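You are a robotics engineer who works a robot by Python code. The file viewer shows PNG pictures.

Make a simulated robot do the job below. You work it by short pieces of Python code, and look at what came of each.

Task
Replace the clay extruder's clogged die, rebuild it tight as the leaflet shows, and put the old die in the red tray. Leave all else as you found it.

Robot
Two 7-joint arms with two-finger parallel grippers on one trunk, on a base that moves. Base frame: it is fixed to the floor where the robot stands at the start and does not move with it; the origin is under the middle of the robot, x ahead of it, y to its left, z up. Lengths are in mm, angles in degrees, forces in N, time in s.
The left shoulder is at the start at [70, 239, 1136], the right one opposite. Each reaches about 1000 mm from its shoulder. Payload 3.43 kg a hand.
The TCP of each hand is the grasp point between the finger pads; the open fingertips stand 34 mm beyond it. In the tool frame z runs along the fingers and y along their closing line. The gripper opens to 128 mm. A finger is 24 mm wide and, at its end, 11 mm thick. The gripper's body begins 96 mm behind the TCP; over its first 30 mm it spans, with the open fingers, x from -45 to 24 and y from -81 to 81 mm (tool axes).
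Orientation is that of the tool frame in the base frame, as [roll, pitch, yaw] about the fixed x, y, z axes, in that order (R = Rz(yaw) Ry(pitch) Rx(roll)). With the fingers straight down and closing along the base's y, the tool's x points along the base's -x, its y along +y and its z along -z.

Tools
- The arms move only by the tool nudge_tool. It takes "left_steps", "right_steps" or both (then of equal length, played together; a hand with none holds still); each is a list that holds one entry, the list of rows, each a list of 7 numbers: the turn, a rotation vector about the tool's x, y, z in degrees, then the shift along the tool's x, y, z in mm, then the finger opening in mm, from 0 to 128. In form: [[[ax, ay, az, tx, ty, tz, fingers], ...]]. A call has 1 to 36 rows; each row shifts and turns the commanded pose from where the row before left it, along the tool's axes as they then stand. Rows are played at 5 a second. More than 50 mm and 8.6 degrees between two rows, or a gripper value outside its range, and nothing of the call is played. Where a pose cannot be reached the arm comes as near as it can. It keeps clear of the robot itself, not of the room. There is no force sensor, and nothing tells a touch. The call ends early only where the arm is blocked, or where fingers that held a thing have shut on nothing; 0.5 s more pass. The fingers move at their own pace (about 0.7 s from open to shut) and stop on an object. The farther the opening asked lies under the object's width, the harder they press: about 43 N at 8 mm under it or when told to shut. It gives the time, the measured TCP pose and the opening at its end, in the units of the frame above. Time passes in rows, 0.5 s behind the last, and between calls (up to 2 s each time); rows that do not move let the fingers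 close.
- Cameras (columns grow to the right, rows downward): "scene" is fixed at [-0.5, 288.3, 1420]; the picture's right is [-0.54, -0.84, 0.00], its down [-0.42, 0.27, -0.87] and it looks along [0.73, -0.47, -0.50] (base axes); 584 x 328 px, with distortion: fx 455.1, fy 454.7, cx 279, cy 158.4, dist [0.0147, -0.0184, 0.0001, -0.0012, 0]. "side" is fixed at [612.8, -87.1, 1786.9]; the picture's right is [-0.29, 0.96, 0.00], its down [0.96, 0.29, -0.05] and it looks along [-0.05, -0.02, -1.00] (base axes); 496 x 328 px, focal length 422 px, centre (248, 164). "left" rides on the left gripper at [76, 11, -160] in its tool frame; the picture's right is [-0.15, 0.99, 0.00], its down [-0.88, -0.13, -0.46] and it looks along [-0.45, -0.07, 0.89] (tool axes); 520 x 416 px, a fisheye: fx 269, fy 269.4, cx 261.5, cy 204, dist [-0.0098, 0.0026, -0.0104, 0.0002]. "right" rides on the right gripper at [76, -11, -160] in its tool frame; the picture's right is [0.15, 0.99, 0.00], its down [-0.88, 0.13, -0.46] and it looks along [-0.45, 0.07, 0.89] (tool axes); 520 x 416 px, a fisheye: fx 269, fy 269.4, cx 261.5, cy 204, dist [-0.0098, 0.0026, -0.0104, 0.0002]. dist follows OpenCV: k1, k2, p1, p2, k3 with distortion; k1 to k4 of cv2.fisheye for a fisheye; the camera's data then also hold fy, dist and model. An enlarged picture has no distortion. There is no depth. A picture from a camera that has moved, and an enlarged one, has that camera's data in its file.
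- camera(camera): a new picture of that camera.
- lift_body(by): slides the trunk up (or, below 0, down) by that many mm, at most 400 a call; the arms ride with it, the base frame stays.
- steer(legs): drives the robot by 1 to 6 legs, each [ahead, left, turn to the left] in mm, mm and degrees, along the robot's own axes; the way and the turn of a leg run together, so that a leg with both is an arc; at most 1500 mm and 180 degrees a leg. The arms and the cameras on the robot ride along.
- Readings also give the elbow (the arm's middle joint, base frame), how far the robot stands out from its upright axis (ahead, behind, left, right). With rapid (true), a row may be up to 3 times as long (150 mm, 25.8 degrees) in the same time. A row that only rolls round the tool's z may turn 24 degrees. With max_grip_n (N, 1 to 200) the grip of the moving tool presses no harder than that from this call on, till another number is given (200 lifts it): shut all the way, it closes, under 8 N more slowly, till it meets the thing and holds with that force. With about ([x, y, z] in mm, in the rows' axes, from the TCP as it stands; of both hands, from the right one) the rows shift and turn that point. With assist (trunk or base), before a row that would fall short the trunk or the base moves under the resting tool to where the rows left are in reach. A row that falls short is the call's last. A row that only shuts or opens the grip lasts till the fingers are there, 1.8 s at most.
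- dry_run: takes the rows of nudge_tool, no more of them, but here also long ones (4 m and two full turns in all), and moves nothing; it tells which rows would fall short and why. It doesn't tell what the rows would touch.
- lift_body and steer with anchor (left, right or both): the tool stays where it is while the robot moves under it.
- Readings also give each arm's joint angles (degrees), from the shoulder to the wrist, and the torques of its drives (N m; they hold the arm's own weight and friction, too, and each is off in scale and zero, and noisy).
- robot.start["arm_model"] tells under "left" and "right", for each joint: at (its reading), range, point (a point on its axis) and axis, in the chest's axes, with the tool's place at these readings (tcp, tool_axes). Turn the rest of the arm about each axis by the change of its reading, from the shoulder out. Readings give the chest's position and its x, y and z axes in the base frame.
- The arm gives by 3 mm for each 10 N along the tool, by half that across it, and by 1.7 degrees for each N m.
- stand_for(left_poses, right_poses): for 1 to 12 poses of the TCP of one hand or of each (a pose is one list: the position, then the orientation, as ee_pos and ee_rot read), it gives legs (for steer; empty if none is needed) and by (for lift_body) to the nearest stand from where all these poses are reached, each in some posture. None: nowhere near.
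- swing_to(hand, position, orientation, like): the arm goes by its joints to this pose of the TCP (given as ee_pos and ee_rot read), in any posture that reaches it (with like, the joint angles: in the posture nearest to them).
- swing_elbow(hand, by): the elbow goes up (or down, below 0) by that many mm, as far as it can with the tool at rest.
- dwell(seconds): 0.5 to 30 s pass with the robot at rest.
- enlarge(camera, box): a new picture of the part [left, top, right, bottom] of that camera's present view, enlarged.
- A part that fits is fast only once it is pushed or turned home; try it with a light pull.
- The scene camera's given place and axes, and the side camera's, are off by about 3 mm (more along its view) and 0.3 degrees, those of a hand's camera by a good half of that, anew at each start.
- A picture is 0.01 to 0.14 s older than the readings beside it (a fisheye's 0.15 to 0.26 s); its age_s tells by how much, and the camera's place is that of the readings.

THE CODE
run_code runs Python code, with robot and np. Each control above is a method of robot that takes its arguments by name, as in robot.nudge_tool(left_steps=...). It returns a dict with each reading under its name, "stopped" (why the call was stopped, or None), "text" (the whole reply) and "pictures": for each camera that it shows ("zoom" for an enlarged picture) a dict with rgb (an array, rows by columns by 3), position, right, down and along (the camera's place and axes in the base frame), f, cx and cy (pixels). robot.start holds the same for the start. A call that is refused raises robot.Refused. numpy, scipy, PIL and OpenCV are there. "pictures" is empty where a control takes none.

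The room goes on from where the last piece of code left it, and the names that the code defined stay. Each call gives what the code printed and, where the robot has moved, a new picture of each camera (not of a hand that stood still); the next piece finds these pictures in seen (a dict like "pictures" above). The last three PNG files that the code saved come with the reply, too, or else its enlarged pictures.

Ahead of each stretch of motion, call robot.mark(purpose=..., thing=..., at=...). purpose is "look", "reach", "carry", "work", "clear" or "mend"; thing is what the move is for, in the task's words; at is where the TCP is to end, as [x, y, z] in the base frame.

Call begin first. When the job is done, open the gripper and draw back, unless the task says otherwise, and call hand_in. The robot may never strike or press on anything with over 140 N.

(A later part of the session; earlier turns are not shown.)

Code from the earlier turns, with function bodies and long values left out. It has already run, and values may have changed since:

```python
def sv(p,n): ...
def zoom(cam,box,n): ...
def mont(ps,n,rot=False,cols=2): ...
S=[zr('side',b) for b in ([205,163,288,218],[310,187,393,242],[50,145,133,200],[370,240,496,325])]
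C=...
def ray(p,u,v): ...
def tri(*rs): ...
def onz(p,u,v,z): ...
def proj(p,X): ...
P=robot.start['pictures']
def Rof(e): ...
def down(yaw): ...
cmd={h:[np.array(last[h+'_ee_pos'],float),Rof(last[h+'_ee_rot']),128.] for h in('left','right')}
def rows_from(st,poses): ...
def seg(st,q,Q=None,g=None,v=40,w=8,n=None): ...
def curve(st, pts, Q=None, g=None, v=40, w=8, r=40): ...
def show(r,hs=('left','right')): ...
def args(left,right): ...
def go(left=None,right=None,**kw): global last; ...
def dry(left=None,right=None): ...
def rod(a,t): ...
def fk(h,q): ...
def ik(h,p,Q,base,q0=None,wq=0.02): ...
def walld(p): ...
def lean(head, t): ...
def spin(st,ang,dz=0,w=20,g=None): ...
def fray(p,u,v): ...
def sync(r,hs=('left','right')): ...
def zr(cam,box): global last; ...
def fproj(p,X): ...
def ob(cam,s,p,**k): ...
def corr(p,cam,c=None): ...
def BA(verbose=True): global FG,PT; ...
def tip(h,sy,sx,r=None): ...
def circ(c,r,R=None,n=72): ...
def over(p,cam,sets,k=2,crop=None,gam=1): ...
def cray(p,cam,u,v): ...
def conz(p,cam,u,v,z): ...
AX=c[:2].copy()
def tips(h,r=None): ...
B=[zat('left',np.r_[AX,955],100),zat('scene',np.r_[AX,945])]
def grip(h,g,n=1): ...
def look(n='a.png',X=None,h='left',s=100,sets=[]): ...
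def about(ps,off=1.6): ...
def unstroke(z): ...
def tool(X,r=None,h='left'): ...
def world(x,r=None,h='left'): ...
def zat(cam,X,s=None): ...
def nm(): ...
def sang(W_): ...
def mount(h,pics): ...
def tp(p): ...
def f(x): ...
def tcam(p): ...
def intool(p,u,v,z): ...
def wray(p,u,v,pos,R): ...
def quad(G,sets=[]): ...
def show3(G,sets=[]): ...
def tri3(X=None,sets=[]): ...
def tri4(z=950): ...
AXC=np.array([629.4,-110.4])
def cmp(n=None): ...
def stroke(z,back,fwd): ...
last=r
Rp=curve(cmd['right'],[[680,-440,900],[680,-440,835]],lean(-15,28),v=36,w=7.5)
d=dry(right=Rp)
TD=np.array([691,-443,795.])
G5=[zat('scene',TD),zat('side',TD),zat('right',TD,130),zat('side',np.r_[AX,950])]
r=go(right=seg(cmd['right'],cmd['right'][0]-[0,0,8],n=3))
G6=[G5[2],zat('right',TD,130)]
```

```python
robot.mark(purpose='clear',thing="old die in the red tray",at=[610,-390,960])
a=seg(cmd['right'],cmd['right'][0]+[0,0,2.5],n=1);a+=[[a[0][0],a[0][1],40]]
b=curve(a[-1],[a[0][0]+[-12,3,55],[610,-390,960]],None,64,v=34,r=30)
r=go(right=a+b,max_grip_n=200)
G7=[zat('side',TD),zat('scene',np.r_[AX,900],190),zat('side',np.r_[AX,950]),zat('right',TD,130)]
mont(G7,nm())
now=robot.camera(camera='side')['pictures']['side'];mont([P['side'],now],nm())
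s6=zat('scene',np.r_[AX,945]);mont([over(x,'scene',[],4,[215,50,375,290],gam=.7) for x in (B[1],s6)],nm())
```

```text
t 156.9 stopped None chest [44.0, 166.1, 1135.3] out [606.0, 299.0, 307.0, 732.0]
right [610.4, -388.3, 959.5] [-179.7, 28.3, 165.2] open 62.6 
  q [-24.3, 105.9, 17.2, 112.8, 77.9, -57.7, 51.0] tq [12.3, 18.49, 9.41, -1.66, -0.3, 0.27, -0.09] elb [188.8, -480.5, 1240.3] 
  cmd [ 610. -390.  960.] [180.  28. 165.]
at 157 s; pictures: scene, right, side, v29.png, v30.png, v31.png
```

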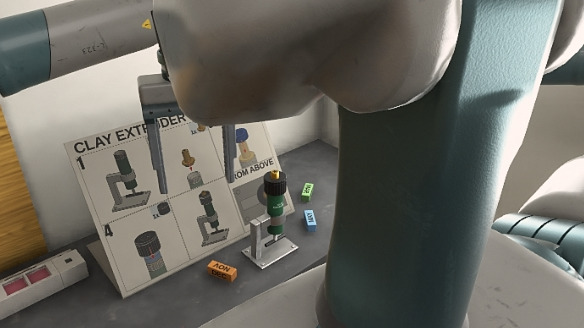

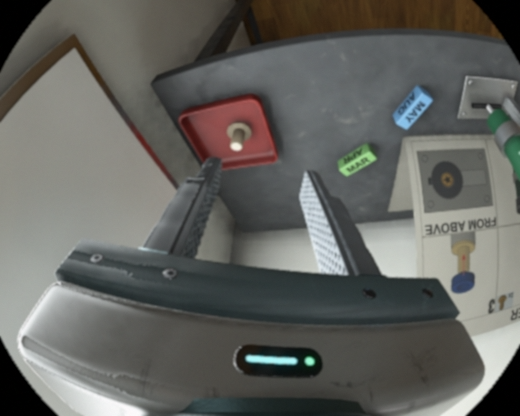

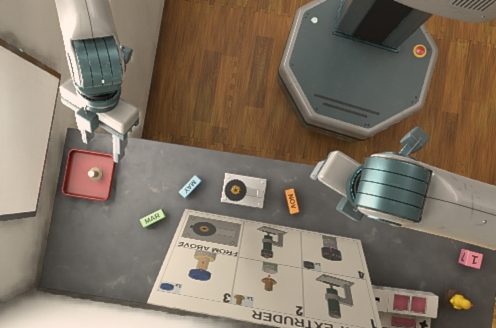

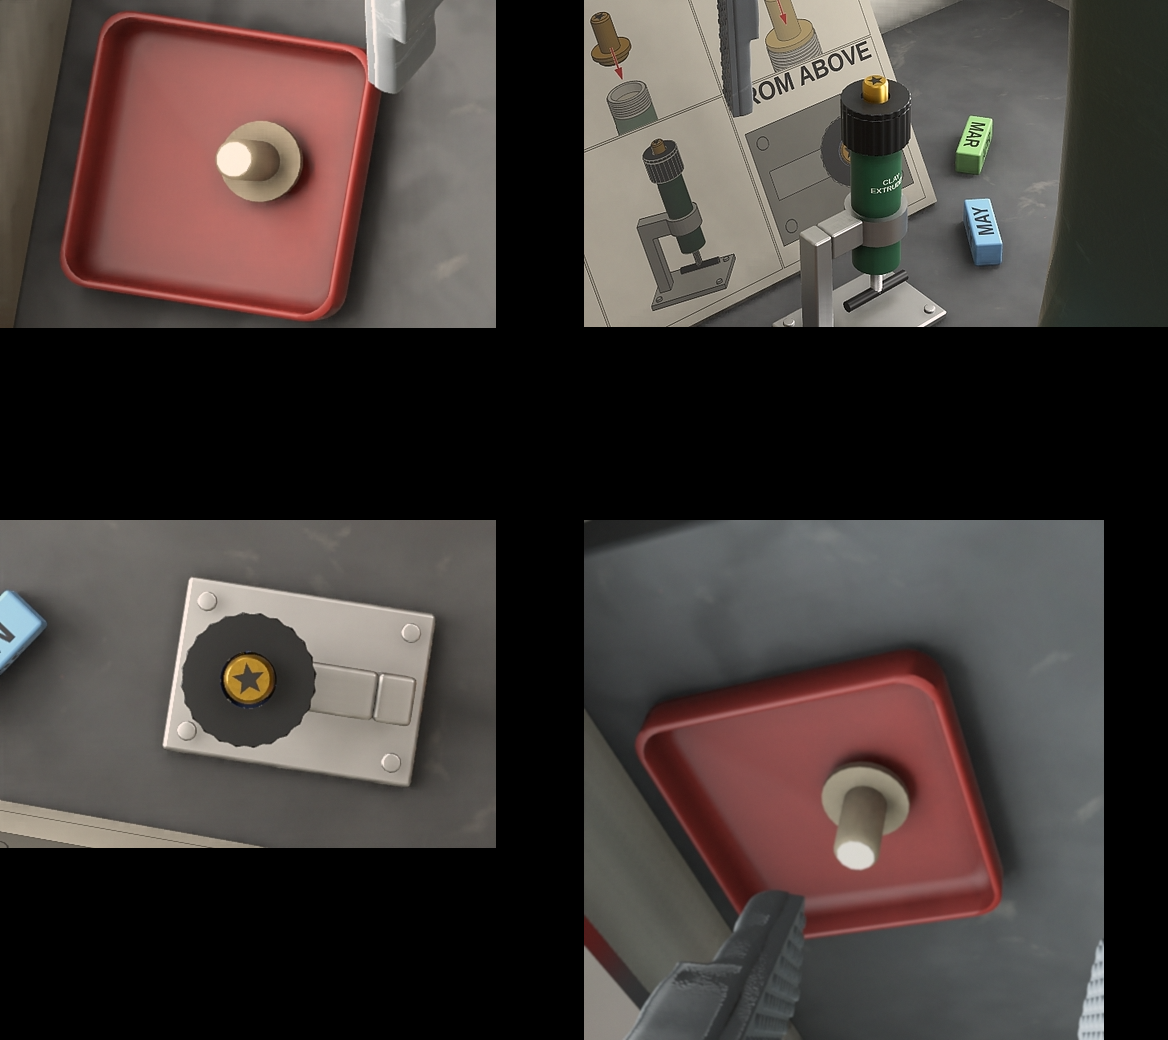

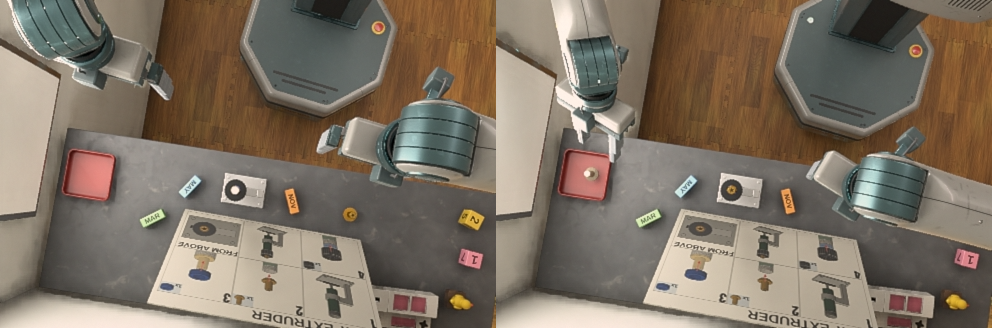

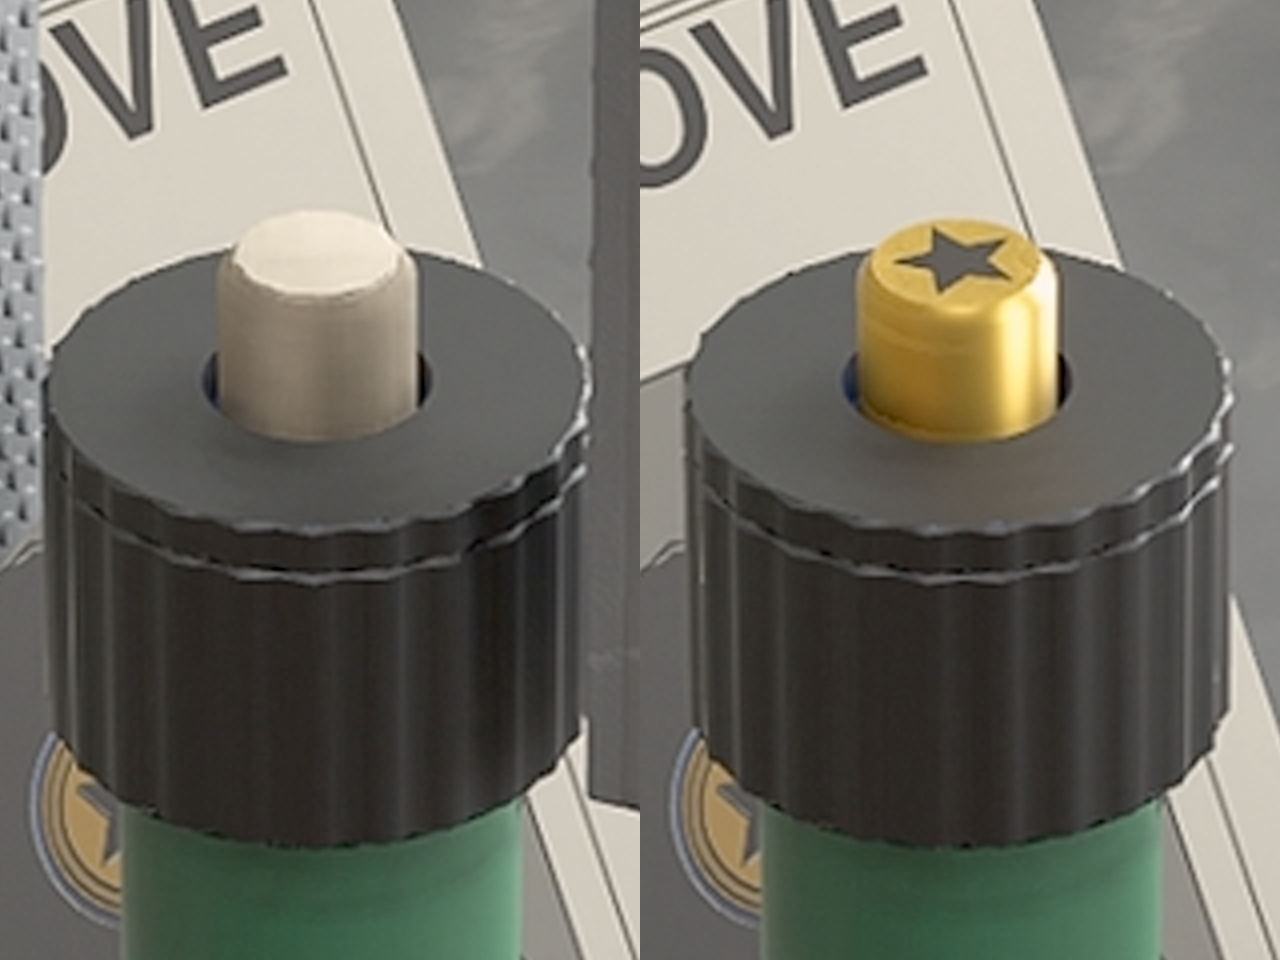

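Request:
hand_in()

```text
Handed in.
```

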